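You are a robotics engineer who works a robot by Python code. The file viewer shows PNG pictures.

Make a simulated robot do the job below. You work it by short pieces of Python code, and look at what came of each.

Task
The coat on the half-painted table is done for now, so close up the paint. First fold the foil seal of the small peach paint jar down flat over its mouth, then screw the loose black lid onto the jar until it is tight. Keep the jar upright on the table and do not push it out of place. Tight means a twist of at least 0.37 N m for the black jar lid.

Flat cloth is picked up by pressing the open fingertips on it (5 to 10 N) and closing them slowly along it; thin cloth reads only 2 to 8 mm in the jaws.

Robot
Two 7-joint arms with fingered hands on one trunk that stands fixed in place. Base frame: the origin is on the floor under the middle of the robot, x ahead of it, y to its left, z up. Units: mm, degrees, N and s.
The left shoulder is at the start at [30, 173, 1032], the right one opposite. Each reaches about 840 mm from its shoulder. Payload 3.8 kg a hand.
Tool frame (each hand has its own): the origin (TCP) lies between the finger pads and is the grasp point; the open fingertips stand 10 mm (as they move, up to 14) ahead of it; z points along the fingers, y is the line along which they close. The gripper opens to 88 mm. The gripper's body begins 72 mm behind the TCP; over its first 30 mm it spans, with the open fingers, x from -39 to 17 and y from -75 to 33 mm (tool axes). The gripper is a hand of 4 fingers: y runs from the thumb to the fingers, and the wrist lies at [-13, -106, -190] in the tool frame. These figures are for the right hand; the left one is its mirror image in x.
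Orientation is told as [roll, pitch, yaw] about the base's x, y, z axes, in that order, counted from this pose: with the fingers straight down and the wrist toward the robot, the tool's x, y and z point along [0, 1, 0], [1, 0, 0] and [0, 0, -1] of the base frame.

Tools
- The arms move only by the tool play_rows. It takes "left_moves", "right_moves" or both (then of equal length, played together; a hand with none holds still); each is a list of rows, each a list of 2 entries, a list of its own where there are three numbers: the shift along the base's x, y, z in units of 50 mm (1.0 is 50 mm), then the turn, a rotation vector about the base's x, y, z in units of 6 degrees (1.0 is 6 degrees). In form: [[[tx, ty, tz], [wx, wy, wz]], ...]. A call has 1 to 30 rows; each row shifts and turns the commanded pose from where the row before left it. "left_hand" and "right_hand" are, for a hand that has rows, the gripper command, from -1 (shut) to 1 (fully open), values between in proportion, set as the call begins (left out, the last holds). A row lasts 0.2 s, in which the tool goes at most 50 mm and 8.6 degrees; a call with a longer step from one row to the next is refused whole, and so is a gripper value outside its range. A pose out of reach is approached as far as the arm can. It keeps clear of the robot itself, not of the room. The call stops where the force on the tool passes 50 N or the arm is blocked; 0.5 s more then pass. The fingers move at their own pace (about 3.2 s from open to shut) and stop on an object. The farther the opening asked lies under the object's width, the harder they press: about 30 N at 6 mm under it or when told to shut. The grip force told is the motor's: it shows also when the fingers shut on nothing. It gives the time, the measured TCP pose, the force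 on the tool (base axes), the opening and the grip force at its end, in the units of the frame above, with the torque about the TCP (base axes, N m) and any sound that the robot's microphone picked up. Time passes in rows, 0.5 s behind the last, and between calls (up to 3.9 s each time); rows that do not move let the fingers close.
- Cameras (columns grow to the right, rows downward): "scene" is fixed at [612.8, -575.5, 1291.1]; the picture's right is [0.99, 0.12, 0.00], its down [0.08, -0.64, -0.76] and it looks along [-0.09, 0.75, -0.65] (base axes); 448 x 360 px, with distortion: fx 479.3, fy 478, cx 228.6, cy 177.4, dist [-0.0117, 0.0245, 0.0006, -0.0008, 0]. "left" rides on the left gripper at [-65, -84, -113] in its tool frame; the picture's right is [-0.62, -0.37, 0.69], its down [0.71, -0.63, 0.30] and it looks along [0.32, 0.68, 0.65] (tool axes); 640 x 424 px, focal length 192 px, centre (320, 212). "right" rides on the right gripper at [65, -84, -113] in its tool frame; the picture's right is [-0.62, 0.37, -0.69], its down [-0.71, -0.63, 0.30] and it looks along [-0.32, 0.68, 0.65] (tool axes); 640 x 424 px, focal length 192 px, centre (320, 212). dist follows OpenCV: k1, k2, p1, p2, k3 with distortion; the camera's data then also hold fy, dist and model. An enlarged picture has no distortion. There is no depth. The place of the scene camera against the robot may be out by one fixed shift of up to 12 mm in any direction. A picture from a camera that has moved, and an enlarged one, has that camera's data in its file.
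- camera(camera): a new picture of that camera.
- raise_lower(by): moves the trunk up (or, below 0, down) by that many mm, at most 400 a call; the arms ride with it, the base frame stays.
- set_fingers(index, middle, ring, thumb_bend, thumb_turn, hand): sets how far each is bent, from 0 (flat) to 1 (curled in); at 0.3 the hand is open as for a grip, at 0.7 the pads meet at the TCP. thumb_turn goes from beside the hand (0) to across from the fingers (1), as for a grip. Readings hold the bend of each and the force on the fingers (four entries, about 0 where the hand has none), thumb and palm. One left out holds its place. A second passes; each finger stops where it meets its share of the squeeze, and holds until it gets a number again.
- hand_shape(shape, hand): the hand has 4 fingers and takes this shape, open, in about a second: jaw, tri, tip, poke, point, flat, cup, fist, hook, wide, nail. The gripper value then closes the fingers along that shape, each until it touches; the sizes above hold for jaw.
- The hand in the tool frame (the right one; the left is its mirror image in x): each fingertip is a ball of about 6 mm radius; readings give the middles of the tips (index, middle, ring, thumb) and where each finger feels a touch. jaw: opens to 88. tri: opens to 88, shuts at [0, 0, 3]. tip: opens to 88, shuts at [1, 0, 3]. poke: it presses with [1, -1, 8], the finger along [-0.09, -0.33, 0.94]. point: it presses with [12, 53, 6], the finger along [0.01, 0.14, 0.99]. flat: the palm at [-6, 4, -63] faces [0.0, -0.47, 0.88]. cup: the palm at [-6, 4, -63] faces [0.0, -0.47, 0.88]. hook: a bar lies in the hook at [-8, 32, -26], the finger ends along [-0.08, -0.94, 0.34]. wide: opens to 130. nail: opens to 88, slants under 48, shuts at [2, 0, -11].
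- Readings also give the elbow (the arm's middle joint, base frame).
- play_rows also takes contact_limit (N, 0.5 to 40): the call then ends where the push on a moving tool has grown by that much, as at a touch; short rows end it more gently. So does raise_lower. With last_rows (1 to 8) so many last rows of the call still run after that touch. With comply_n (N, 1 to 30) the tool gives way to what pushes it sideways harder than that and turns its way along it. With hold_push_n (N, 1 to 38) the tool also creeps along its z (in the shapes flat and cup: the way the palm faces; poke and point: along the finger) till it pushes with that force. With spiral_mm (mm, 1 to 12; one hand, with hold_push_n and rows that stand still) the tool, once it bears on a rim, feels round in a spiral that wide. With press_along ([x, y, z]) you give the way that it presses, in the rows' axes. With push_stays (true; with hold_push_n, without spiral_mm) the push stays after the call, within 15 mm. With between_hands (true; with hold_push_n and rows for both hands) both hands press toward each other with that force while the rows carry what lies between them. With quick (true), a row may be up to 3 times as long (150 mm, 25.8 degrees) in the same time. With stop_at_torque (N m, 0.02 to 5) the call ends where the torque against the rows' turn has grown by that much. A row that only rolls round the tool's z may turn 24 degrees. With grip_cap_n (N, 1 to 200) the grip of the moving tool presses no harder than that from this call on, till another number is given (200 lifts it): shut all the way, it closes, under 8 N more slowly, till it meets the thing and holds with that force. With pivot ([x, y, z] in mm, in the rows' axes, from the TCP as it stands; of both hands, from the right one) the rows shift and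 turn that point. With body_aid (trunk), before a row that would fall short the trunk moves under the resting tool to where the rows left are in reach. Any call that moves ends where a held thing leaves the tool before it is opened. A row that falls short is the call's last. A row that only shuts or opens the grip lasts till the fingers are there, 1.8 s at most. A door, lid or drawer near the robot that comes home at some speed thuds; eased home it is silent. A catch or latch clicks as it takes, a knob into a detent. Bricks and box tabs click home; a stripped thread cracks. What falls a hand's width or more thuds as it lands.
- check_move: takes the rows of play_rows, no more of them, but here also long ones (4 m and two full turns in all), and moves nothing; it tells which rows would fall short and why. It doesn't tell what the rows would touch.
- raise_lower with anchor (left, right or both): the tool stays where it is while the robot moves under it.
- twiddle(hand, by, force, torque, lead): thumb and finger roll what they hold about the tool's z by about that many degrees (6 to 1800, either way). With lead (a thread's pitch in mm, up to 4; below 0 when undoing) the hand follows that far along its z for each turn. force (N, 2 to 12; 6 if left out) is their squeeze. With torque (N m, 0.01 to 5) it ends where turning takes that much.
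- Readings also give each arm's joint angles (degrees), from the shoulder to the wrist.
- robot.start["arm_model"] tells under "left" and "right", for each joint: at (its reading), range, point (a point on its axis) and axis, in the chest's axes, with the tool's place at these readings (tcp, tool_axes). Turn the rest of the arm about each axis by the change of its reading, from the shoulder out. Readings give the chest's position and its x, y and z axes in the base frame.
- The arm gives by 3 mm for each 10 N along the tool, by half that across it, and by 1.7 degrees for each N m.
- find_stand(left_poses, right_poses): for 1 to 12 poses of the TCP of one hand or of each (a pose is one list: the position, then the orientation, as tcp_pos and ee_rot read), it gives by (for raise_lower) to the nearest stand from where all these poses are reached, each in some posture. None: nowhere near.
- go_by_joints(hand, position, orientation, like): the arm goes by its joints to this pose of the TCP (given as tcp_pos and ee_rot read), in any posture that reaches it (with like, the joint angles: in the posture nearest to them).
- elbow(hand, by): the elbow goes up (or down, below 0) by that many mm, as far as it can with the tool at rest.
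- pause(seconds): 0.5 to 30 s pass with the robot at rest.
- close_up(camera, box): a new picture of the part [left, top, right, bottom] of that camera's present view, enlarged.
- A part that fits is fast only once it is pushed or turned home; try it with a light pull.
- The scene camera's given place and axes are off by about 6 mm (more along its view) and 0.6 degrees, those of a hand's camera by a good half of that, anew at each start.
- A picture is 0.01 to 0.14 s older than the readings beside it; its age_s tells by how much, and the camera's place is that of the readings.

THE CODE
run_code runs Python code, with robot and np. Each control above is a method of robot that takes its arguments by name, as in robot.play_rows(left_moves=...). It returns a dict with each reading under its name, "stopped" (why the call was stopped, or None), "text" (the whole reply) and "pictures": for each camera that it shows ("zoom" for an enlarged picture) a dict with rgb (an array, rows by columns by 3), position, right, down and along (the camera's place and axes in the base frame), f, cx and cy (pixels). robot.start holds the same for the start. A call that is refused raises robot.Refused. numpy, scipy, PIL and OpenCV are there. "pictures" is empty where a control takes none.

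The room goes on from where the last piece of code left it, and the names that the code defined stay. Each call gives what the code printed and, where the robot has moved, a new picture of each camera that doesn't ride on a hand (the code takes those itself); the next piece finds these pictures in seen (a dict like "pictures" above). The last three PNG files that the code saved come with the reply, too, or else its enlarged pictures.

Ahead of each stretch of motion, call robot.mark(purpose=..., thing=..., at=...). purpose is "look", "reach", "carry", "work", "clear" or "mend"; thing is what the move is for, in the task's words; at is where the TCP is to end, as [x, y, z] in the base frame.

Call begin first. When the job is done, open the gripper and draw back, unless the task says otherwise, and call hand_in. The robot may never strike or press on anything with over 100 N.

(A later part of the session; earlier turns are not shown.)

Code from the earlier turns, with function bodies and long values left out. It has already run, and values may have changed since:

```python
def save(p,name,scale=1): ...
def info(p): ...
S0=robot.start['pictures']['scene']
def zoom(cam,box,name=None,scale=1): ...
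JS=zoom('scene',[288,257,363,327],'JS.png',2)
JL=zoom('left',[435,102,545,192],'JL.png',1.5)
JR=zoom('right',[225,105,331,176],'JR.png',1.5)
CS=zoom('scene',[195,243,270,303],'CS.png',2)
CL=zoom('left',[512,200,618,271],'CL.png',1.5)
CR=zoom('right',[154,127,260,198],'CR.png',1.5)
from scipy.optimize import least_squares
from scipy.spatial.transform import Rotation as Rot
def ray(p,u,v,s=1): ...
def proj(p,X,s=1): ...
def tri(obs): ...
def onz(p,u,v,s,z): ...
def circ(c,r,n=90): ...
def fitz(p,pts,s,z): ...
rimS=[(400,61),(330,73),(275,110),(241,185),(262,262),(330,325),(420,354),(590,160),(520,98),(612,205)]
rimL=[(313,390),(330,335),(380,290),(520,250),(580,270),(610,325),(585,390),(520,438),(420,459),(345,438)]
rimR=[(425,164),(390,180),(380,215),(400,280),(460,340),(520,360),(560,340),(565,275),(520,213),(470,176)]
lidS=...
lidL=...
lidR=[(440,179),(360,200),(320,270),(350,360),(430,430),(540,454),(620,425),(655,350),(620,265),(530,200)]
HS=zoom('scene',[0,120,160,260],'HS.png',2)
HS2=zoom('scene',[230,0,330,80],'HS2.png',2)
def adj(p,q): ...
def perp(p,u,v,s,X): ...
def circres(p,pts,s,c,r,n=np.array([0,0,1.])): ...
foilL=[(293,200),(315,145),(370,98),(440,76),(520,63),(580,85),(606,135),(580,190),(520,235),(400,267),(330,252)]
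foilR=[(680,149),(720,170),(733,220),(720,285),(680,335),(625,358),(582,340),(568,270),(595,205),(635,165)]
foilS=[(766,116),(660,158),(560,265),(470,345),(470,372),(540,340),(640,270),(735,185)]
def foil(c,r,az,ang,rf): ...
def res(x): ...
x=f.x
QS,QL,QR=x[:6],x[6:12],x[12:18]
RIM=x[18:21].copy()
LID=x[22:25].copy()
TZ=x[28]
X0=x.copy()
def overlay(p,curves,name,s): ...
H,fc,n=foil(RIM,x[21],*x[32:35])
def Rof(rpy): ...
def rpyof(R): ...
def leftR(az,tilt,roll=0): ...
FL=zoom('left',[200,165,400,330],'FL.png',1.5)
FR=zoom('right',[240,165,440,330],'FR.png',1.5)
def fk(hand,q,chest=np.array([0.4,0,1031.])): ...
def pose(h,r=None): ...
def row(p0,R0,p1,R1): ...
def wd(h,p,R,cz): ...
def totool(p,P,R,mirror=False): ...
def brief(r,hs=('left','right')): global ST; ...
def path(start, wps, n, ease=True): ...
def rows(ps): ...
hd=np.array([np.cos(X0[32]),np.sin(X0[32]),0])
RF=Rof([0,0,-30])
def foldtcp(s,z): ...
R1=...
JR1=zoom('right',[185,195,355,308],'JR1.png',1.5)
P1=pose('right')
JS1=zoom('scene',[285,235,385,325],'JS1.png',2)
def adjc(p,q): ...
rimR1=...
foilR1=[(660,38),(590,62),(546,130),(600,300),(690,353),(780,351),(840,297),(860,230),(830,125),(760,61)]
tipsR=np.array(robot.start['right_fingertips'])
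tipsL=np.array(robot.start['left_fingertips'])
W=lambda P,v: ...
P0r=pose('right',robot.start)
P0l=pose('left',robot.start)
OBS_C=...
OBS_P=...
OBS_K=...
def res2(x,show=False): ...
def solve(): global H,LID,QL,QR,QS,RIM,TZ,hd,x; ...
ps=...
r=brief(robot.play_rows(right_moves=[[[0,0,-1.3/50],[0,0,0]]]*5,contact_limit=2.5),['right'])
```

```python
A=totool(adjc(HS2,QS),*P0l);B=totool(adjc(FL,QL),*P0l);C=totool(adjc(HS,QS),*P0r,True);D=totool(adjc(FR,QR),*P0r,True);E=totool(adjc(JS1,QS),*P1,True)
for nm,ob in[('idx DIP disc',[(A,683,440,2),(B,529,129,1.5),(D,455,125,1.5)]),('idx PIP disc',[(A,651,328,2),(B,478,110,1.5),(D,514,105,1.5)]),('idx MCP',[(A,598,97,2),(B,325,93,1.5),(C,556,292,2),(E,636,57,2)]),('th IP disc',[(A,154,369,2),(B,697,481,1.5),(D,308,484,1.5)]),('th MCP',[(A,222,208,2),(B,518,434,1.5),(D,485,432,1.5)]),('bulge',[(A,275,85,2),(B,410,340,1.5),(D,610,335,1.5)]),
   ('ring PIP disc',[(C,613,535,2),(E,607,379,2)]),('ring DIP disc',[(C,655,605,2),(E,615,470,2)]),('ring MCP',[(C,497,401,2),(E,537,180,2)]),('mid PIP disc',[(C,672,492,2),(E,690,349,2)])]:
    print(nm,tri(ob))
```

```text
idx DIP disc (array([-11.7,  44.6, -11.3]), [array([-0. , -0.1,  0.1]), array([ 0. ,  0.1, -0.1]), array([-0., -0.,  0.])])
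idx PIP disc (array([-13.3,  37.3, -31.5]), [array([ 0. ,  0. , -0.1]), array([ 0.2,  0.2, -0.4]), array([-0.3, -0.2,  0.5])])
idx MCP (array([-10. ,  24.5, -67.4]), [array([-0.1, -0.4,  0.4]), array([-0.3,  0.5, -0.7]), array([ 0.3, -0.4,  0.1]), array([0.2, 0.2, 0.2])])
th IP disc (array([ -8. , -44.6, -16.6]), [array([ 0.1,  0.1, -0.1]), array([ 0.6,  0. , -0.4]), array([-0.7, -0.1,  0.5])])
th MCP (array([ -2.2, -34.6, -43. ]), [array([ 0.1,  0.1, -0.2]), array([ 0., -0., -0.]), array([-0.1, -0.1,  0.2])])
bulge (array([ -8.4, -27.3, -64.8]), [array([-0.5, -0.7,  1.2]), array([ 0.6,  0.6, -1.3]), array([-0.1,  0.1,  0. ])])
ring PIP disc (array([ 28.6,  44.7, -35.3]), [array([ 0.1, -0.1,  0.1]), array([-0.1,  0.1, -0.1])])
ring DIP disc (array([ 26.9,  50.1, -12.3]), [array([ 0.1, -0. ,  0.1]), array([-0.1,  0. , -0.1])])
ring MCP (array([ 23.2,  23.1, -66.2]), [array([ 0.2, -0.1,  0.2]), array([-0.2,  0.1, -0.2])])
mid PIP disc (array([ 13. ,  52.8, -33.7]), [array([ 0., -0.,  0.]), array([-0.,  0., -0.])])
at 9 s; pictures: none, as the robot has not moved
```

```python
def handpts(w,left=True,ringopen=False):
    d=(88-w)/2
    ch={'i':[((-5,49-d,2.5),6.3),((-5,44.6-.85*d,-11),7.5),((-6,37.3-.5*d,-31.5),8.5),((-10,24.5,-67.4),8.5),((-8,-30,-95),12)],
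        'm':[((9,50-d,3.3),6.3),((6,51-.85*d,-11),7.5),((5.5,52.8-.5*d,-33.7),8.5),((7,28,-68),8.5)],
        'r':[((23.3,50.5-d,.3),6.3),((20.5,50-.85*d,-12.3),7.5),((21.5,44.7-.5*d,-35.3),8.5),((23.2,23.1,-66.2),8.5),((27,10,-72),12),((27,-30,-95),12)],
        't':[((0,-50+d,1),7),((0,-44.6+.8*d,-16.6),9),((-2.2,-34.6+.4*d,-43),10.5),((-8.4,-27.3+.2*d,-64.8),14),((-8,-20,-85),12)]}
    P=[];Rr_=[];N=[]
    for k,c in ch.items():
        for (a,ra),(b,rb) in zip(c[:-1],c[1:]):
            for u in np.linspace(0,1,5): P.append(np.array(a)*(1-u)+np.array(b)*u); Rr_.append(ra*(1-u)+rb*u);N.append(k)
    cam=np.array([-65,-84,-113.])-np.array([.32,.68,.65])*16
    P.append(cam);Rr_.append(22);N.append('cam')
    P=np.array(P)
    if not left: P=P*[-1,1,1]
    return P,np.array(Rr_),N
def evalL(az,tl,ro,z,back=0,yaws=(-35,-30,-20,0,15,30,35,40)):
    R=leftR(az,tl,ro); hz=np.array([np.cos(np.radians(az)),np.sin(np.radians(az)),0]); p=np.array([*RIM[:2],z])-back*hz
    P,rad,N=handpts(73); Pw=P@R.T+p
    tab=(Pw[:,2]-rad).min()-TZ
    ax=R@np.array([0,.602,.798]); w=p+R@np.array([12.6,-106,-189.8]); fl=w+ax*108
    flz=fl[2]-40*np.sqrt(1-ax[2]**2)-TZ
    Q,rq,M=handpts(74,False); cl=[]
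    for yaw in yaws:
        Qw=(Q+[3,0,0])@Rof([0,0,yaw]).T+[*RIM[:2],687]
        d=np.linalg.norm(Pw[:,None]-Qw[None],axis=2)-rad[:,None]-rq[None]; cl.append(round(d.min()))
    tips=(tipsL*[1,43/50,1])@R.T+p
    print(az,tl,ro,z,'tab',round(tab),'fl',round(flz),'wr',round(w[2]-TZ),'reach',round(wd('left',p,R,995)),'tipz',(tips[:,2]-TZ).round(),'fwd',((tips-p)@hz-back).round(),cl)
for az in(-60,-65):
  for tl,ro,z in[(20,0,649),(20,-8,645),(20,8,645),(25,-10,643),(25,10,643),(22,8,644),(22,-8,644),(15,0,650)]:
    evalL(az,tl,ro,z,2)
```

```text
-60 20 0 649 tab 3 fl 16 wr 84 reach 600 tipz [35. 22.  9. 31.] fwd [ 1. -2. -9. -1.] [2, 1, 2, 9, 14, 12, 11, 9]
-60 20 -8 645 tab -6 fl 19 wr 94 reach 598 tipz [26. 13. -0. 33.] fwd [ -1.  -4. -11.   1.] [0, 0, 1, 8, 3, 6, 11, 17]
-60 20 8 645 tab 5 fl 6 wr 67 reach 607 tipz [37. 24. 11. 21.] fwd [ 3.  1. -7. -3.] [7, 7, 8, 16, 15, 11, 10, 8]
-60 25 -10 643 tab -9 fl 28 wr 111 reach 596 tipz [22.  9. -3. 32.] fwd [ -1.  -5. -14.   2.] [-4, -4, -3, 5, -2, -4, 1, 6]
-60 25 10 643 tab 5 fl 13 wr 78 reach 603 tipz [36. 23. 11. 18.] fwd [ 5.  1. -8. -4.] [4, 4, 6, 15, 15, 10, 9, 7]
-60 22 8 644 tab 4 fl 9 wr 72 reach 605 tipz [36. 23. 10. 20.] fwd [ 4.  0. -8. -3.] [6, 6, 7, 16, 16, 12, 10, 8]
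-60 22 -8 644 tab -7 fl 22 wr 99 reach 597 tipz [25. 12. -1. 31.] fwd [ -1.  -4. -12.   1.] [-1, -1, 0, 7, 2, 3, 7, 13]
-60 15 0 650 tab 3 fl 8 wr 69 reach 604 tipz [37. 23. 10. 32.] fwd [ 1. -1. -7. -1.] [5, 5, 6, 11, 15, 13, 12, 10]
-65 20 0 649 tab 3 fl 16 wr 84 reach 603 tipz [35. 22.  9. 31.] fwd [ 1. -2. -9. -1.] [1, 1, 3, 11, 11, 11, 9, 8]
-65 20 -8 645 tab -6 fl 19 wr 94 reach 601 tipz [26. 13. -0. 33.] fwd [ -1.  -4. -11.   1.] [0, 0, 3, 10, 2, 11, 17, 16]
-65 20 8 645 tab 5 fl 6 wr 67 reach 611 tipz [37. 24. 11. 21.] fwd [ 3.  1. -7. -3.] [7, 7, 10, 18, 14, 10, 8, 7]
-65 25 -10 643 tab -9 fl 28 wr 111 reach 599 tipz [22.  9. -3. 32.] fwd [ -1.  -5. -14.   2.] [-4, -4, -1, 7, -5, 1, 6, 13]
-65 25 10 643 tab 5 fl 13 wr 78 reach 608 tipz [36. 23. 11. 18.] fwd [ 5.  1. -8. -4.] [4, 5, 7, 17, 14, 9, 7, 5]
-65 22 8 644 tab 4 fl 9 wr 72 reach 609 tipz [36. 23. 10. 20.] fwd [ 4.  0. -8. -3.] [6, 6, 9, 18, 15, 10, 8, 7]
-65 22 -8 644 tab -7 fl 22 wr 99 reach 600 tipz [25. 12. -1. 31.] fwd [ -1.  -4. -12.   1.] [-1, -1, 2, 9, 0, 7, 13, 16]
-65 15 0 650 tab 3 fl 8 wr 69 reach 609 tipz [37. 23. 10. 32.] fwd [ 1. -1. -7. -1.] [5, 5, 7, 12, 15, 12, 10, 9]
at 9 s; pictures: none, as the robot has not moved
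```

```python
RG=Rof([0,0,35]); off=np.array([-4.0,0,0])
G=np.array([*LID[:2],631.8])-RG@off
robot.mark(purpose='reach',thing='black jar lid',at=list(map(float,G)))
p,R=pose('right')
ps=path((p,R),[(0.2,p+[-6,0,16],Rof([0,0,-23])),(0.5,(p+G)/2*[1,1,0]+[-8,0,706],Rof([0,0,3])),(0.8,G+[3,0,42],Rof([0,0,28])),(1,G+[0,0,20],RG)],12)
rr=rows(ps); print(max(np.linalg.norm(o[1]) for o in rr)*6)
r=brief(robot.play_rows(right_moves=rr,right_hand=0.8),['right']); print(r['right_fingertips'],G)
R2=robot.camera(camera='right')['pictures']['right']; save(R2,'R2.png',1.5)
b=zoom('scene',[288,257,363,327],'b.png',2)
uv=proj(R2,LID)[0]; CR2=zoom('right',[int(uv[0]-90),int(uv[1]-60),int(uv[0]+90),int(uv[1]+60)]); P2=pose('right')
overlay(adjc(CR2,QR),[circ(LID,x[25])],'CR2.png',1.5)
```

```text
9.844901974360658
Traceback (most recent call last):
  File "code18", line 8, in <module>
    r=brief(robot.play_rows(right_moves=rr,right_hand=0.8),['right']); print(r['right_fingertips'],G)
            ~~~~~~~~~~~~~~~^^^^^^^^^^^^^^^^^^^^^^^^^^^^^^^
Refused: row 5 steps farther than a row can; nothing moved
at 9 s; pictures: scene
```

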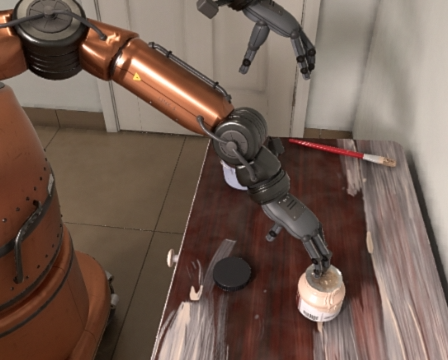

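```python
ps=path((p,R),[(0.2,p+[-6,0,16],Rof([0,0,-20])),(0.5,(p+G)/2*[1,1,0]+[-8,0,706],Rof([0,0,3])),(0.8,G+[3,0,42],Rof([0,0,26])),(1,G+[0,0,20],RG)],13)
def jarclear(ps,left,w=88):
    P,rad,N=handpts(w,left); out=[]
    for p_,R_ in ps:
        Q=P@R_.T+p_; rr_=np.linalg.norm(Q[:,:2]-RIM[:2],axis=1)
        d1=np.hypot(np.maximum(rr_-29,0),np.maximum(Q[:,2]-689,0)); d2=np.hypot(np.maximum(rr_-37,0),np.maximum(Q[:,2]-664,0))
        out.append(round((np.minimum(d1,d2)-rad).min()))
    return out
rr=rows(ps); cl=jarclear(ps,False); print(max(np.linalg.norm(o[1]) for o in rr)*6,cl)
assert min(cl[1:])>0
r=brief(robot.play_rows(right_moves=rr,right_hand=0.8),['right']); print(r['right_fingertips'],G)
R2=robot.camera(camera='right')['pictures']['right']; save(R2,'R2.png',1.5)
b=zoom('scene',[288,257,363,327],'b.png',2)
uv=proj(R2,LID)[0]; CR2=zoom('right',[int(uv[0]-90),int(uv[1]-60),int(uv[0]+90),int(uv[1]+60)]); P2=pose('right')
overlay(adjc(CR2,QR),[circ(LID,x[25])],'CR2.png',1.5)
```

```text
7.867890833421454 [-1, 4, 10, 14, 14, 13, 20, 31, 46, 54, 58, 61, 63, 64]
t 12.0 stopped: None chest [0.6, 0.2, 994.7]
  right tcp_pos=[555.8, -64.9, 651.3] ee_rot=[-0.1, 0.1, 34.7] ft_force=[0.0, -0.5, 0.3] wrist_torque=[0.01, -0.01, 0.02] grip_width=81.7 grasp_force=0.0 finger forces=[0.1, 0.1, 0.0, 0.0, 0.0, 0.1] joint angles=[7.5, 64.5, 7.1, 94.8, 5.2, -8.5, -51.5]
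   ["right joints allow a turn about the tool's z of: [150.0, -90.0]"]
[[5.2, 42.5, 3.9], [-9.2, 46.0, 2.6], [-22.9, 46.6, -0.1], [-0.6, -46.0, 2.3]] [557.26 -67.45 631.8 ]
at 12 s; pictures: scene, R2.png, b.png, CR2.png
```

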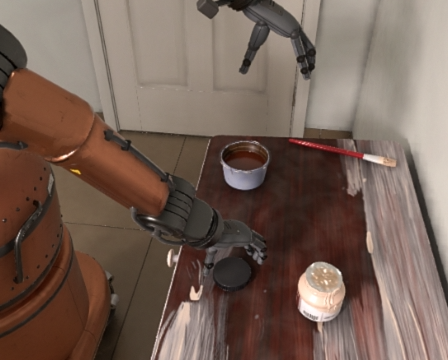

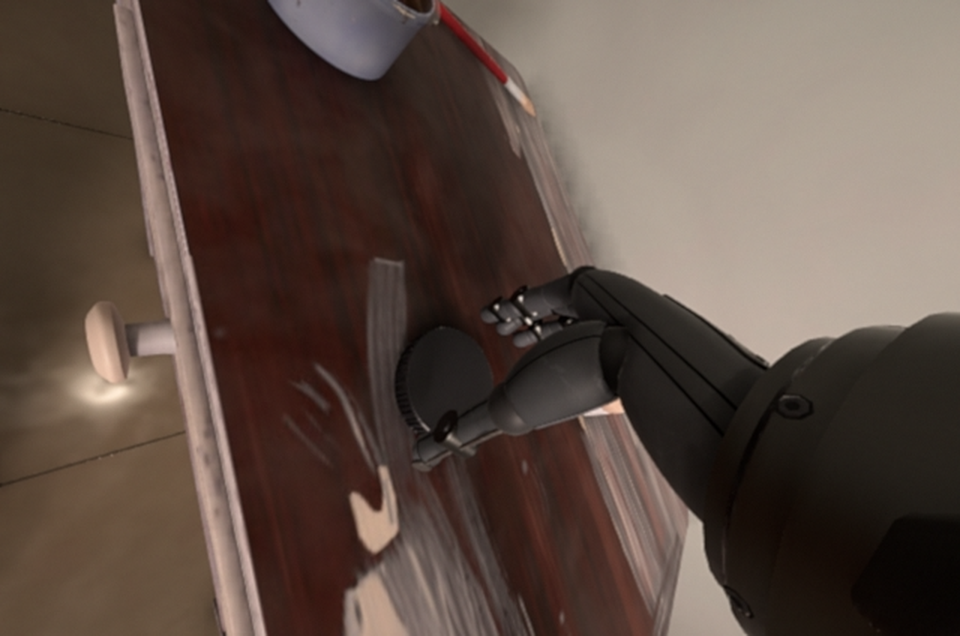

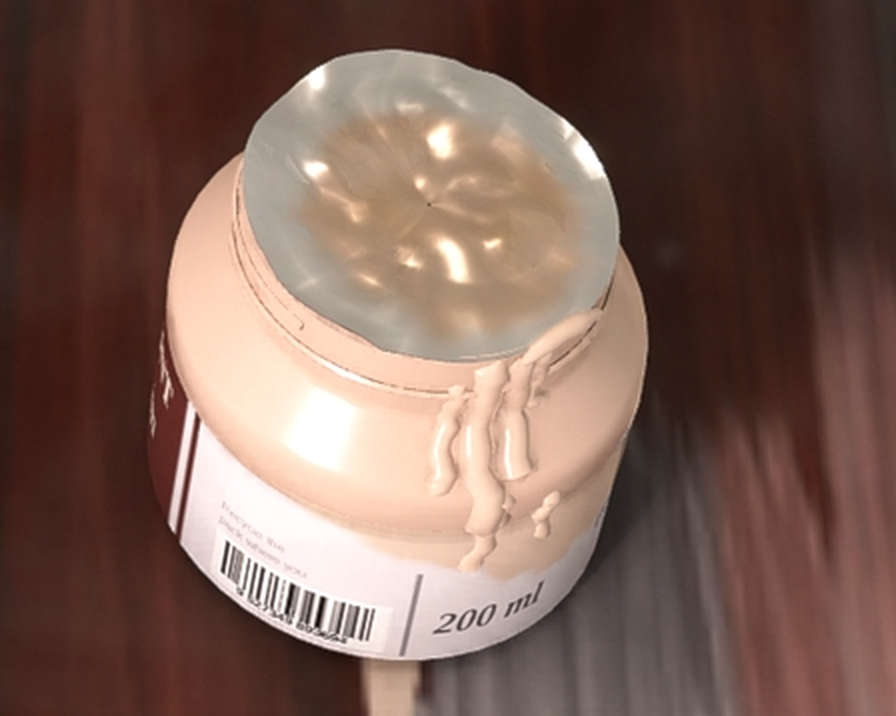

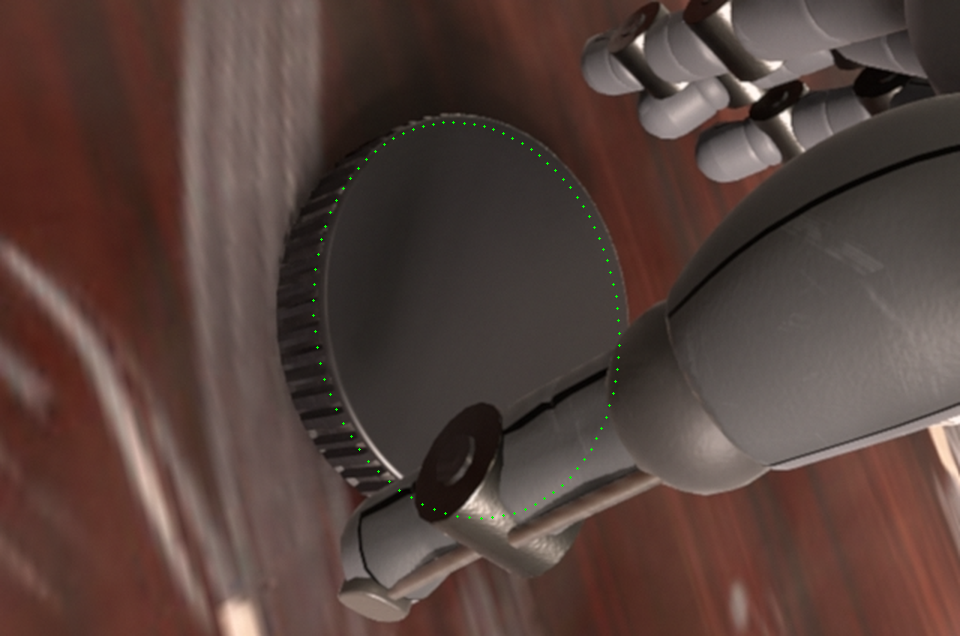

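```python
lidR2=[(460,116),(400,131),(350,185),(324,280),(335,390),(372,455),(398,478),(540,143),(595,205),(624,290)]
OBS_C.append(('r',CR2,lidR2,1.5,'lid',.5)); OBS_P.append(('r',CR2,739,605,1.5,'sp',.7))
solve()
L2=robot.camera(camera='left')['pictures']['left']; uv=proj(L2,RIM)[0]
a=zoom('left',[int(uv[0]-53),int(uv[1]-30),int(uv[0]+53),int(uv[1]+41)]); overlay(adjc(a,QL),[circ(RIM,28)],'a.png',1.5)
```

```text
qs [ 3.67  3.33 -8.39 -0.51 -0.08 -0.31] ql [-6.67  0.93  0.69  0.16  0.88 -0.98] qr [-1.88  7.97 10.31  1.53  1.07 -0.83]
rim [ 707.21 -111.52  692.36   26.95] lid [560.43 -76.39 637.95  31.91] speck [ 616.19 -107.67  629.92] foil [-45.34 101.94] 27.465199160713233 1617.2571416966964
[0.34 0.31 0.52 0.12 0.46 0.35 0.61 0.1  0.52 0.4  0.7 ]
s rim 1.59
l rim 1.99
r rim 2.97
r rim 1.68
s lid 1.03
l lid 1.17
r lid 4.21
s foil 2.16
l foil 2.74
r foil 2.38
r foil 3.51
r lid 4.45
s sp [-2.92 -2.55 -1.85]
l sp [-2.45 -8.3   2.07]
r sp [ 0.6  -6.66 -0.61]
r sp [-10.07  -5.17   3.86]
s dr [ 0.01 -0.53 -0.43]
l dr [0.33 0.33 0.02]
r dr [ 0.8  -0.55  0.85]
r dr [-1.14  0.76 -0.45]
r sp [13.18 27.89 -0.25]
s [553.4 101.2 958.7] [-2.16  0.05  0.49]
s [652.6  96.1 957.8] [-1.52  0.02 -0.13]
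s [ 359.5  -217.31  878.81] [-0.15 -0.71 -0.53]
s [ 459.66 -239.99  880.29] [-0.29 -0.42 -0.24]
s [ 669.14 -101.33  730.95] [ 0.07 -0.01  0.  ]
s [ 744.43 -171.18  731.63] [-0.5   0.2   0.03]
r [ 758.13 -146.42  729.54] [1.91 1.3  0.14]
r [ 751.69 -159.45  728.48] [ 1.28  0.87 -0.07]
r [ 744.43 -171.18  731.63] [ 0.13  0.45 -0.52]
r [ 359.5  -217.31  878.81] [-4.36  1.47 -2.48]
l [652.6  96.1 957.8] [0.45 0.36 0.66]
l [653.6 109.6 956. ] [ 0.49 -0.28  0.37]
l [654.1 124.4 959. ] [-0.03  0.68  0.45]
l [553.4 101.2 958.7] [-1.68  1.42  0.25]
at 12 s; pictures: a.png
```

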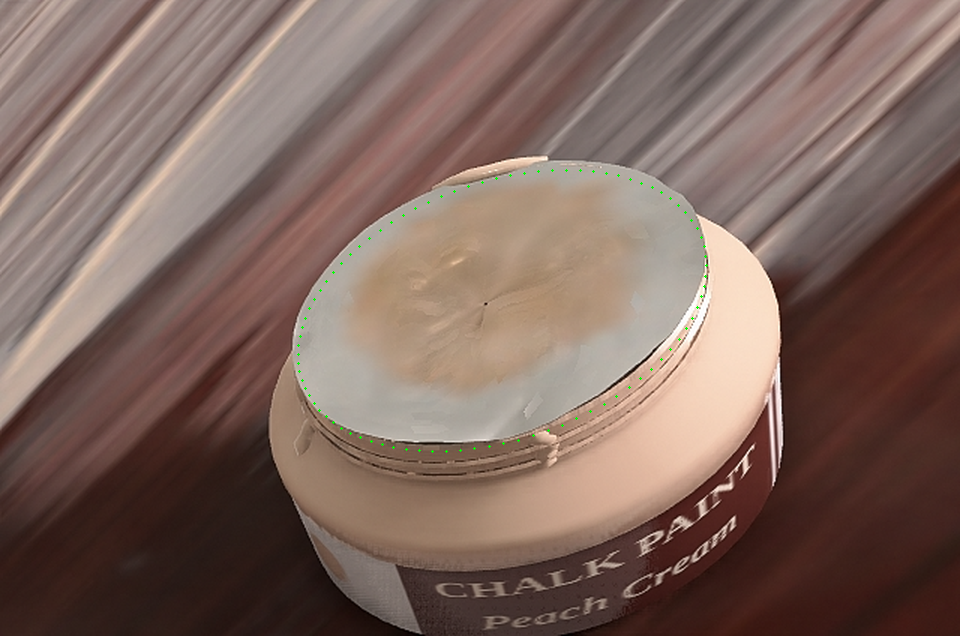

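```python
OBS_P.pop(); solve()
print(tri([(adjc(CR2,QR),739,605,1.5),(adjc(CR,QR),871,487,1.5),(adjc(R1,QR),378,552,1.5),(adjc(S0,QS),642,792,2.5)]))
print(tri([(adjc(CR2,QR),237,600,1.5),(adjc(CR,QR),404,552,1.5),(adjc(CS,QS),80,503,2)]))
overlay(adjc(CR2,QR),[circ(LID,x[25]),circ(LID-[0,0,13],x[25]+.5)],'CR2.png',1.5)
```

```text
qs [ 0.37  7.56 -6.91 -0.15  0.17 -0.42] ql [-3.8   0.81 -1.99  0.1  -0.13  0.02] qr [-1.04  1.85 -0.54  0.04  0.19  0.33]
rim [ 707.31 -107.1   688.15   27.9 ] lid [559.95 -70.21 631.79  32.29] speck [619.4  -93.79 618.72] foil [-47.41 102.66] 28.214011101500393 25.61617333135943
[0.34 0.32 0.53 0.12 0.46 0.34 0.62 0.1  0.54 0.47 0.84]
s rim 0.54
l rim 0.61
r rim 1.48
r rim 0.3
s lid 0.59
l lid 0.56
r lid 0.87
s foil 1.75
l foil 1.16
r foil 1.22
r foil 0.9
r lid 0.57
s sp [0.04 0.03 0.02]
l sp [ 0.01  0.11 -0.03]
r sp [-0.04 -0.04 -0.04]
r sp [-0.08 -0.28  0.1 ]
s dr [-0.57 -0.6  -0.56]
l dr [0.32 0.11 0.1 ]
r dr [0.25 0.61 0.41]
r dr [ 0.   -0.12  0.05]
s [553.4 101.2 958.7] [-1.61 -0.06  0.16]
s [652.6  96.1 957.8] [-0.95 -0.24 -0.61]
s [ 359.5  -217.31  878.81] [-0.46 -0.21  0.1 ]
s [ 459.66 -239.99  880.29] [-0.07  0.18  0.18]
s [ 669.14 -101.33  730.95] [ 0.36 -0.59 -0.48]
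s [ 744.43 -171.18  731.63] [ 0.1  -0.38 -0.26]
r [ 758.13 -146.42  729.54] [ 0.36 -0.1   0.38]
r [ 751.69 -159.45  728.48] [ 0.47 -0.05  0.38]
r [ 744.43 -171.18  731.63] [-0.03  0.07 -0.1 ]
r [ 359.5  -217.31  878.81] [-0.81 -0.29 -0.09]
l [652.6  96.1 957.8] [0.29 0.17 0.41]
l [653.6 109.6 956. ] [ 0.22 -0.71 -0.19]
l [654.1 124.4 959. ] [-0.43  0.09 -0.44]
l [553.4 101.2 958.7] [-0.37  0.79  0.31]
(array([ 609.8, -145.1,  618.7]), [array([-0.3,  0.2, -0.5]), array([0.1, 0.4, 0.1]), array([-0.5, -0.5,  0.4]), array([ 0.7, -0.1, -0. ])])
(array([511.9, -96.2, 619.2]), [array([-0.3, -0.2, -0.1]), array([0.1, 0.2, 0.1]), array([0.2, 0.1, 0. ])])
at 12 s; pictures: CR2.png
```

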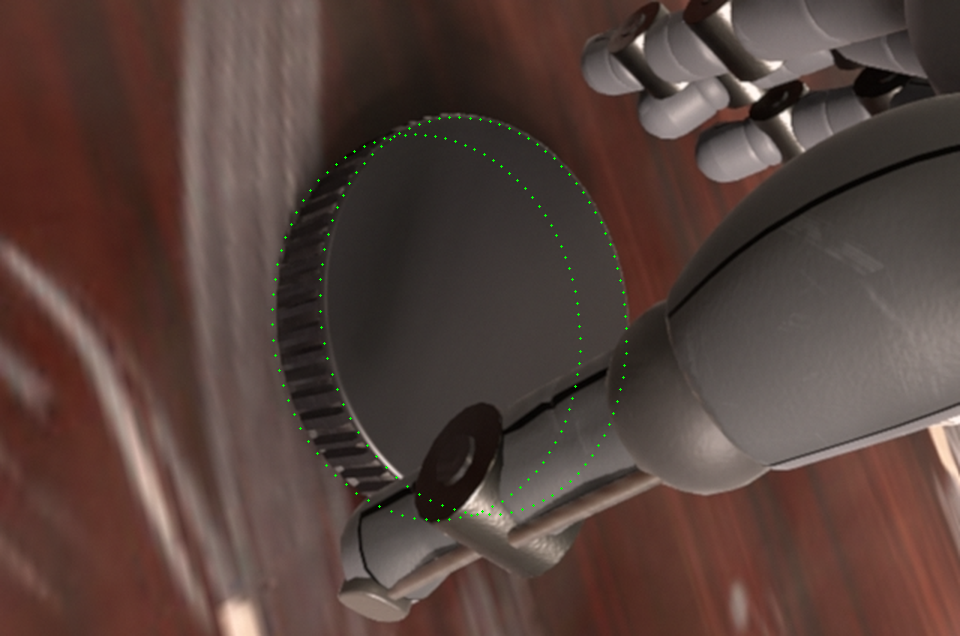

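```python
off=np.array([-3.5,0,0]); G=np.array([*LID[:2],632.0])-RG@off
p,R=pose('right'); p=p+[0,-0.7,0]
r=brief(robot.play_rows(right_moves=rows(path((p,R),[(0.5,G+[0,0,9],RG),(1,G,RG)],4))),['right']); print(G)
print(pose('right')[1].T@(LID-pose('right')[0]))
e=pose('right')[0]-G
if np.linalg.norm(e[:2])<2.5 and abs(e[2])<1:
    r=brief(robot.play_rows(right_moves=[[[0,0,0],[0,0,0]]],right_hand=-1,grip_cap_n=18),['right']); print(r['right_fingertips'])
a=zoom('right',[220,170,400,330],'a.png',1.5); b=zoom('scene',[190,230,280,302],'b.png',2)
```

```text
t 13.0 stopped: None chest [0.7, 0.2, 994.7]
  right tcp_pos=[559.0, -69.4, 633.1] ee_rot=[-0.1, 0.0, 35.2] ft_force=[1.2, 0.0, 0.0] wrist_torque=[0.0, 0.0, 0.01] grip_width=81.7 grasp_force=0.0 finger forces=[0.0, 0.1, 0.0, 0.0, 0.0, 0.0] joint angles=[9.3, 67.5, 7.9, 92.1, 3.4, -8.3, -52.2]
   ["right joints allow a turn about the tool's z of: [150.0, -90.0]"]
[557.94 -67.35 632.  ]
[-1.21  0.31  1.31]
at 13 s; pictures: scene, a.png, b.png
```

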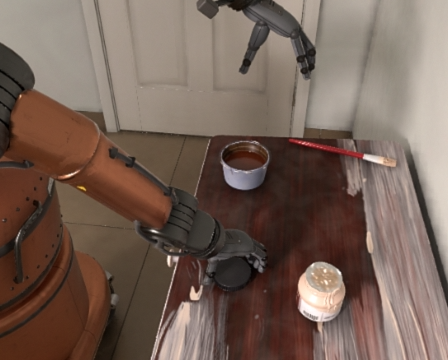

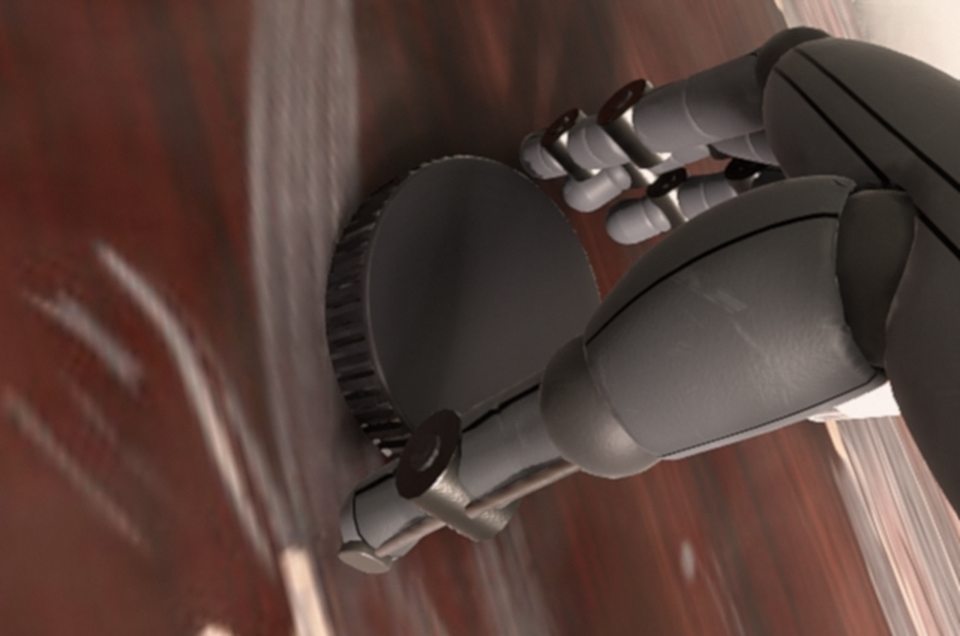

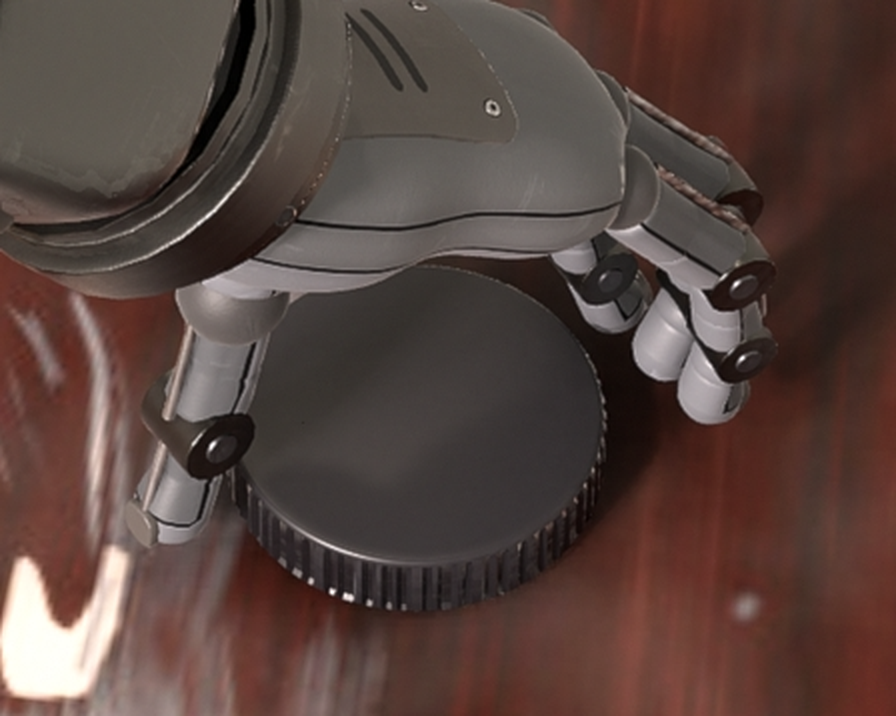

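```python
r=brief(robot.hand_shape(shape='tri',hand='right'),['right']); print(r['right_fingertips'])
dz=631.3-pose('right')[0][2]
r=brief(robot.play_rows(right_moves=[[[0,0,dz/50],[0,0,0]]]+[[[0,0,0],[0,0,0]]]*5,right_hand=-1,grip_cap_n=18),['right']); print(r['right_fingertips'])
a=zoom('right',[220,170,400,330],'a.png',1.5); b=zoom('scene',[190,230,280,302],'b.png',2)
```

```text
t 13.9 stopped: None chest [0.6, 0.2, 994.7]
  right tcp_pos=[558.8, -69.3, 633.2] ee_rot=[-0.1, 0.0, 35.2] ft_force=[0.7, -0.5, 1.4] wrist_torque=[0.01, -0.02, -0.04] grip_width=81.8 grasp_force=0.1 finger forces=[0.0, 0.0, 0.0, 0.0, 0.0, 0.0] joint angles=[9.3, 67.5, 7.9, 92.1, 3.4, -8.4, -52.2]
[[5.4, 49.1, 2.9], [-7.5, 48.9, 3.4], [-21.0, -7.7, -42.0], [0.3, -49.5, 1.6]]
t 15.6 stopped: None chest [0.6, 0.2, 994.7]
  right tcp_pos=[558.2, -68.2, 630.2] ee_rot=[-0.1, 0.0, 35.2] ft_force=[-1.1, 0.1, 0.3] wrist_torque=[-0.03, 0.0, 0.03] grip_width=58.0 grasp_force=18.0 finger forces=[6.1, 10.1, 0.0, 0.1, 15.7, 0.0] joint angles=[9.4, 67.8, 8.0, 91.9, 3.3, -8.3, -52.2]
   ['left_mean force: [-0.06, 0.18, -0.04]', 'right_mean force: [-0.26, -0.09, -0.06]', 'right_touch: [[6.9, 36.9, -0.8], [-6.7, 33.5, 2.2], -, [1.4, -26.9, 1.4]]', "right joints allow a turn about the tool's z of: [150.0, -90.0]"]
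[[7.3, 40.8, 5.0], [-6.9, 36.4, 3.2], [-21.0, -5.6, -48.8], [0.2, -30.8, 3.0]]
at 16 s; pictures: scene, a.png, b.png
```

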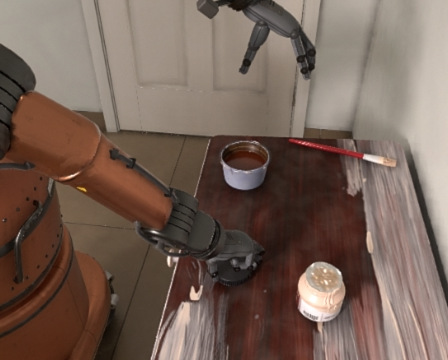

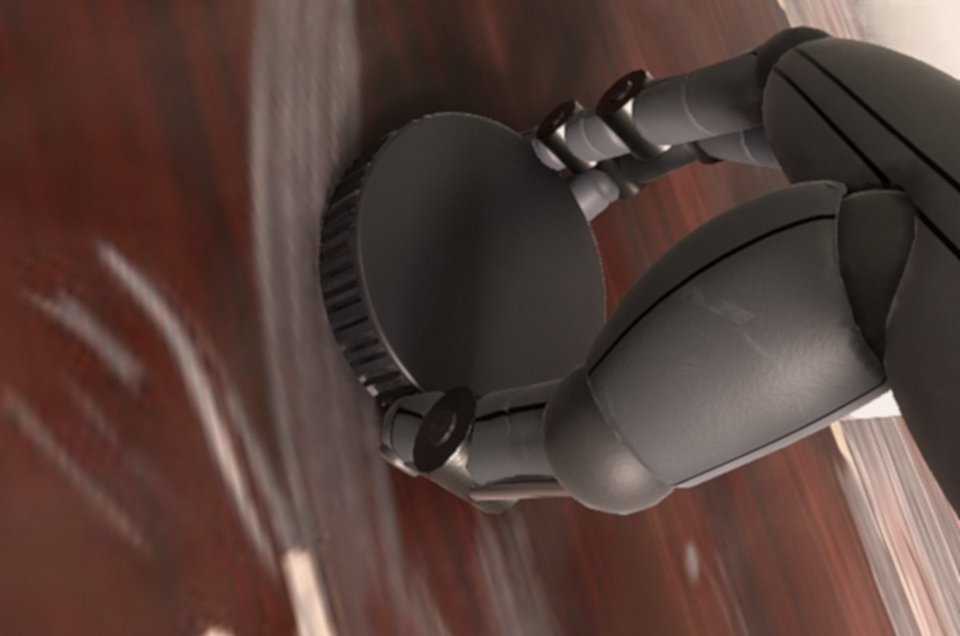

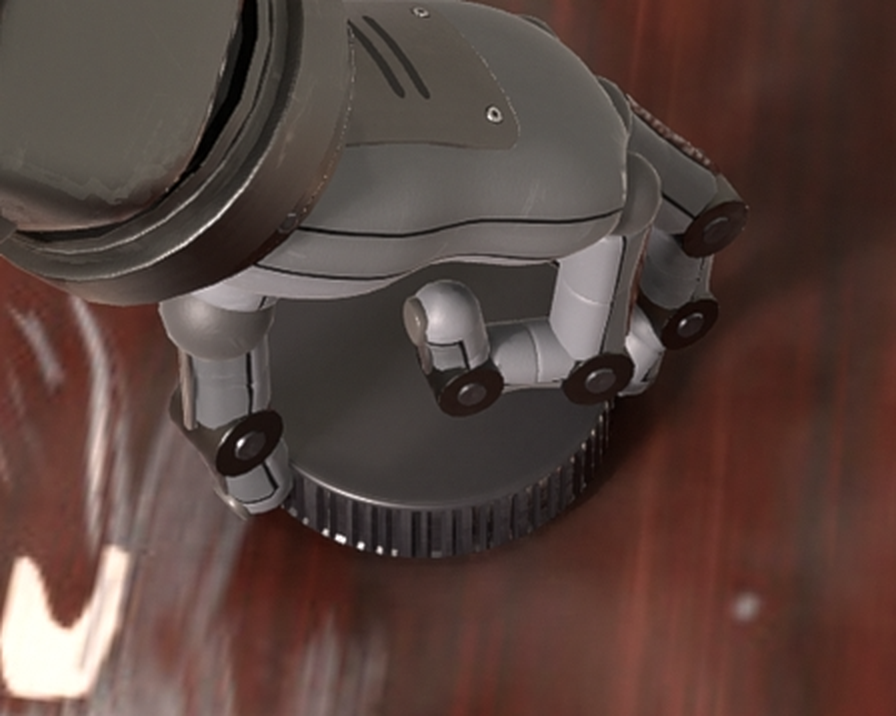

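```python
P3=pose('right')
def bright(p,name,s,g=0.6):
    q=dict(p); q['rgb']=(255*(np.asarray(p['rgb'])/255.)**g); save(q,name,s); return q
GR=bright(zoom('right',[250,188,360,292]),'a.png',2); GS=bright(zoom('scene',[200,240,275,300]),'b.png',2)
L3=robot.camera(camera='left')['pictures']['left']; uv=proj(L3,LID)[0]
GL=bright(zoom('left',[int(uv[0]-53),int(uv[1]-35),int(uv[0]+53),int(uv[1]+36)]),'c.png',1.5)
```

```text
at 16 s; pictures: a.png, b.png, c.png
```

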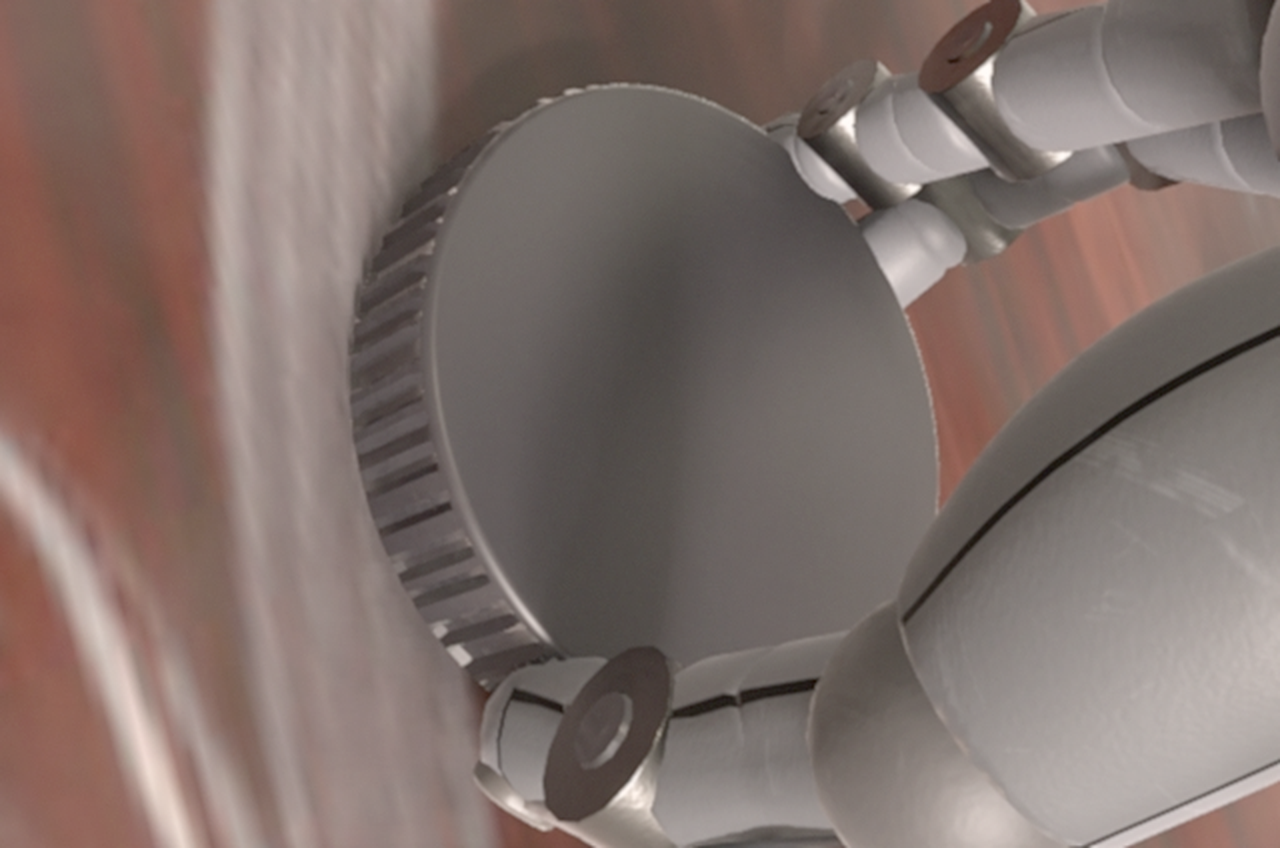

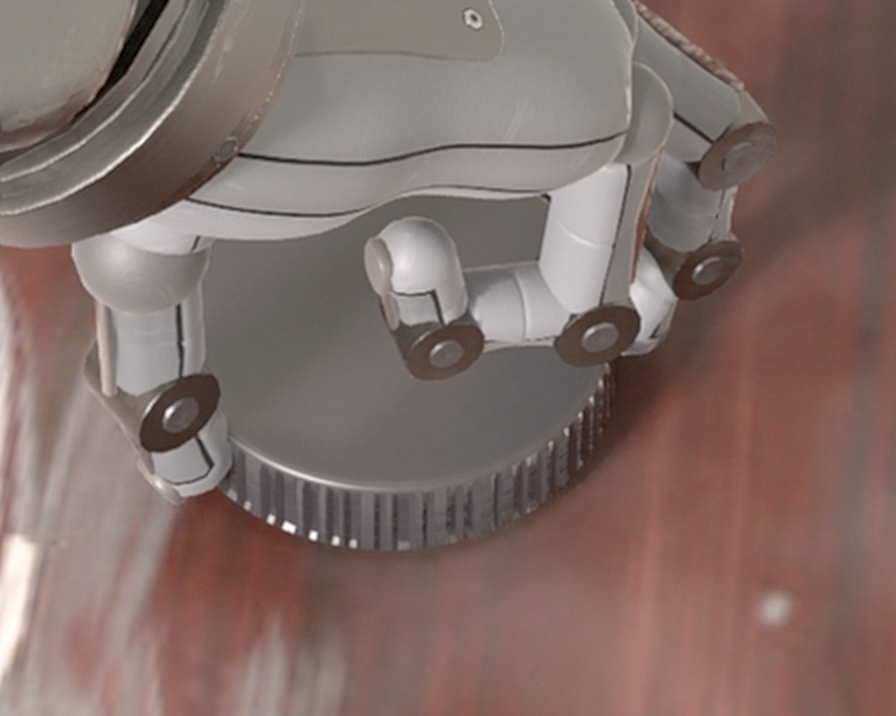

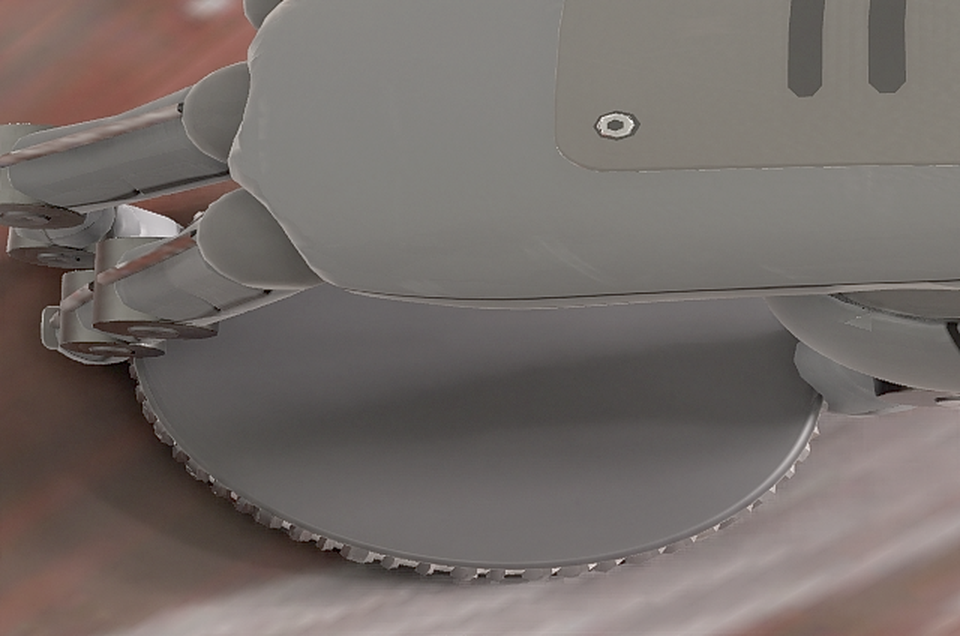

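```python
gR=[(630,85),(560,101),(490,152),(442,230),(426,330),(436,440),(475,550),(540,638),(720,108),(850,215),(905,315),(934,420),(937,500)]
gS=[(240,450),(290,476),(350,489),(410,490),(480,476),(540,446),(585,402),(605,368)]
gL=[(140,375),(170,440),(240,500),(340,546),(500,569),(640,555),(740,514),(800,455),(822,405),(197,216)]
def fitlid(obs,c0,tilt=True,R_=32.3):
    def rs(q):
        n=np.array([q[3],q[4],1.]) if tilt else np.array([0,0,1.]); n/=np.linalg.norm(n)
        return np.concatenate([circres(p,pts,s,q[:3],R_,n) for p,pts,s in obs]+[q[3:]*0.01])
    f=least_squares(rs,[*c0,0,0]); print('centre',f.x[:3],'tilt',np.degrees(f.x[3:]),'maxres',np.abs(f.fun).max().round(2)); return f.x
o3=[(adjc(GR,QR),gR,2),(adjc(GS,QS),gS,2),(adjc(GL,QL),gL,1.5)]
q=fitlid(o3,LID); q0=fitlid(o3,LID,False); q1=fitlid(o3[:1],LID); q2=fitlid([(adjc(CR2,QR),lidR2,1.5)],LID)
for qq in (q,q0,q1): print(P3[1].T@(qq[:3]-P3[0]))
for p_,pts,s in o3: print(fitz(p_,pts,s,LID[2]))
```

```text
centre [559.65 -61.41 633.97] tilt [-1.   2.5] maxres 0.81
centre [559.45 -61.16 634.36] tilt [0. 0.] maxres 0.97
centre [560.19 -61.59 633.54] tilt [-1.66  2.09] maxres 0.18
centre [559.72 -70.16 632.32] tilt [-0.24 -1.35] maxres 0.4
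[ 4.71  5.09 -3.78]
[ 5.02  5.07 -4.17]
[ 4.25  5.44 -3.35]
(array([562.1, -62.4,  33.6]), np.float64(0.94))
(array([559.1, -57. ,  34. ]), np.float64(0.18))
(array([559.7, -61.6,  32.8]), np.float64(0.59))
at 16 s; pictures: none, as the robot has not moved
```

```python
LT=np.array([4.5,5.2,-3.6])
RL=leftR(-60,25,10); hz=np.array([np.cos(np.radians(-60)),np.sin(np.radians(-60)),0]); hy=np.array([-hz[1],hz[0],0])
GLp=np.array([*RIM[:2],644.0])-hy*1.0-hz*1.0
PRE=GLp-hz*48+[0,0,16]
HOV=RIM+[0,0,13+16]-RG@LT
pr_,Rr_=pose('right'); pl_,Rl_=pose('left'); n=17
psr=path((pr_,Rr_),[(0.25,pr_+[6,-2,48],RG),(0.5,np.r_[(pr_[:2]+HOV[:2])/2,722],RG),(0.85,HOV+[-3,1,5],RG),(1,HOV,RG)],n)
half=Rot.from_rotvec(Rot.from_matrix(RL@Rl_.T).as_rotvec()*0.55).as_matrix()@Rl_
psl=path((pl_,Rl_),[(0.5,np.array([640,50,790.]),half),(0.88,PRE-hz*16+[0,0,16],Rot.from_rotvec(Rot.from_matrix(RL@Rl_.T).as_rotvec()*0.94).as_matrix()@Rl_),(1,PRE,RL)],n)
def full(p,R,left,w):
    P,rad,N=handpts(w,left); s=1 if left else -1
    wv=np.array([12.6*s,-106,-189.8]); ax=np.array([0,.602,.798])
    P=np.r_[P,[wv,wv+ax*45,wv+ax*88]]; rad=np.r_[rad,58,46,45]
    return P@R.T+p,rad
def gap(a,b): return (np.linalg.norm(a[0][:,None]-b[0][None],axis=2)-a[1][:,None]-b[1][None]).min()
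print('hands',[round(gap(full(*a,True,88),full(*b,False,64))) for a,b in zip(psl,psr)])
def potgap(a): return (np.hypot(np.maximum(np.linalg.norm(a[0][:,:2]-[553,190],axis=1)-56,0),np.maximum(a[0][:,2]-685,0))-a[1]).min()
print('pot',[round(potgap(full(*a,True,88))) for a in psl])
print('jar R',jarclear(psr,False,64)); print('jar L',jarclear(psl,True))
psin=path((PRE,RL),[(0.6,GLp-hz*17+[0,0,3.5],RL),(1,GLp,RL)],6); print('in',jarclear(psin,True),[round(gap(full(*a,True,88),full(HOV,RG,False,64))) for a in psin])
rl,rr=rows(psl),rows(psr); print(max(np.linalg.norm(o[1]) for o in rl)*6,max(np.linalg.norm(o[0]) for o in rl)*50)
Z=[[0,0,0],[0,0,0]]
print(robot.check_move(left_moves=rl+rows(psin),right_moves=rr+[Z]*6)['text'])
```

```text
hands [206, 197, 186, 173, 158, 143, 126, 109, 105, 94, 81, 70, 65, 54, 48, 46, 45, 44]
pot [233, 224, 212, 199, 185, 170, 156, 144, 135, 129, 100, 77, 65, 52, 46, 44, 44, 45]
jar R [68, 69, 68, 67, 65, 64, 58, 41, 29, 26, 23, 22, 21, 21, 20, 19, 17, 16]
jar L [288, 282, 273, 262, 249, 233, 216, 197, 177, 156, 128, 99, 71, 50, 38, 28, 23, 20]
in [20, 15, 9, 5, 1, -2, -4] [44, 43, 41, 39, 37, 34, 33]
5.631796361149539 33.583875487138094
every row is in reach
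left fingertips at the last pose, as now bent (base frame): [[750.0, -89.0, 656.0], [750.0, -83.0, 643.0], [748.0, -75.0, 632.0], [661.0, -129.0, 636.0]]
right fingertips at the last pose, as now bent (base frame): [[734.0, -84.0, 710.0], [739.0, -98.0, 712.0], [712.0, -134.0, 764.0], [679.0, -130.0, 712.0]]
at 16 s; pictures: scene
```

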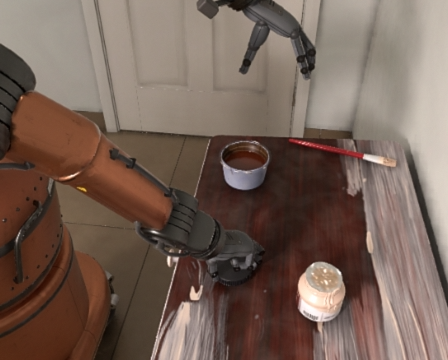

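```python
prof=[(2,36),(20,36.7),(38,36.7),(44,36.2),(48,34.5),(52,31.5),(55,28.5),(69,28)]
cur2=[circ([*RIM[:2],TZ+h],r_,120) for h,r_ in prof]
overlay(adjc(JR,QR),cur2,'a.png',2); overlay(adjc(JS,QS),cur2,'b.png',2)
ph=np.linspace(0,69,70); prr=np.interp(ph,[a for a,b in prof],[b for a,b in prof])
def jgap(p,R,w):
    P,rad,N=handpts(w); Q=P@R.T+p; rr_=np.linalg.norm(Q[:,:2]-RIM[:2],axis=1)
    d=np.hypot(rr_[:,None]-prr[None],Q[:,2:3]-TZ-ph[None]).min(1)-rad; N=np.array(N)
    for k in 'imrt':
        i=np.where(N==k)[0]; j=i[d[i].argmin()]; print('   ',k,'tip',d[i[0]].round(1),'min',d[j].round(1),'at',P[j],'h',(Q[j,2]-TZ).round(),'ang',np.degrees(np.arcsin((Q[j]-RIM)@hz/rr_[j])).round())
for back in (1,4):
  for w in (88,74):
    print(back,w); jgap(np.array([*RIM[:2],644.0])-hz*back+hy*1,RL,w)
```

```text
1 88
    i tip 5.9 min -1.0 at [ -5.5   40.95 -21.25] h 46.0 ang -20.0
    m tip 8.8 min 8.6 at [ 7.5  50.5  -3.85] h 28.0 ang -4.0
    r tip 12.5 min 12.1 at [21.2  50.12 -9.15] h 18.0 ang -15.0
    t tip 4.8 min 1.4 at [  0.  -44.6 -16.6] h 25.0 ang -24.0
1 74
    i tip -1.0 min -5.5 at [ -5.25  37.44 -16.12] h 43.0 ang -16.0
    m tip 1.9 min 1.9 at [ 9.  43.   3.3] h 23.0 ang 2.0
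    r tip 5.8 min 5.8 at [23.3 43.5  0.3] h 11.0 ang -9.0
    t tip -2.1 min -4.0 at [  0.  -40.  -12.2] h 24.0 ang -21.0
4 88
    i tip 5.6 min 0.2 at [ -5.5   40.95 -21.25] h 46.0 ang -24.0
    m tip 8.8 min 8.8 at [ 8.25 50.25 -0.28] h 26.0 ang -4.0
    r tip 12.9 min 12.8 at [22.6  50.38 -2.85] h 14.0 ang -13.0
    t tip 5.1 min 2.7 at [  0.  -44.6 -16.6] h 25.0 ang -27.0
4 74
    i tip -1.4 min -4.7 at [ -5.    38.65 -11.  ] h 40.0 ang -13.0
    m tip 1.9 min 1.9 at [ 9.  43.   3.3] h 23.0 ang -2.0
    r tip 6.3 min 6.3 at [23.3 43.5  0.3] h 11.0 ang -12.0
    t tip -1.8 min -2.9 at [  0.  -41.   -7.8] h 22.0 ang -20.0
at 16 s; pictures: a.png, b.png
```

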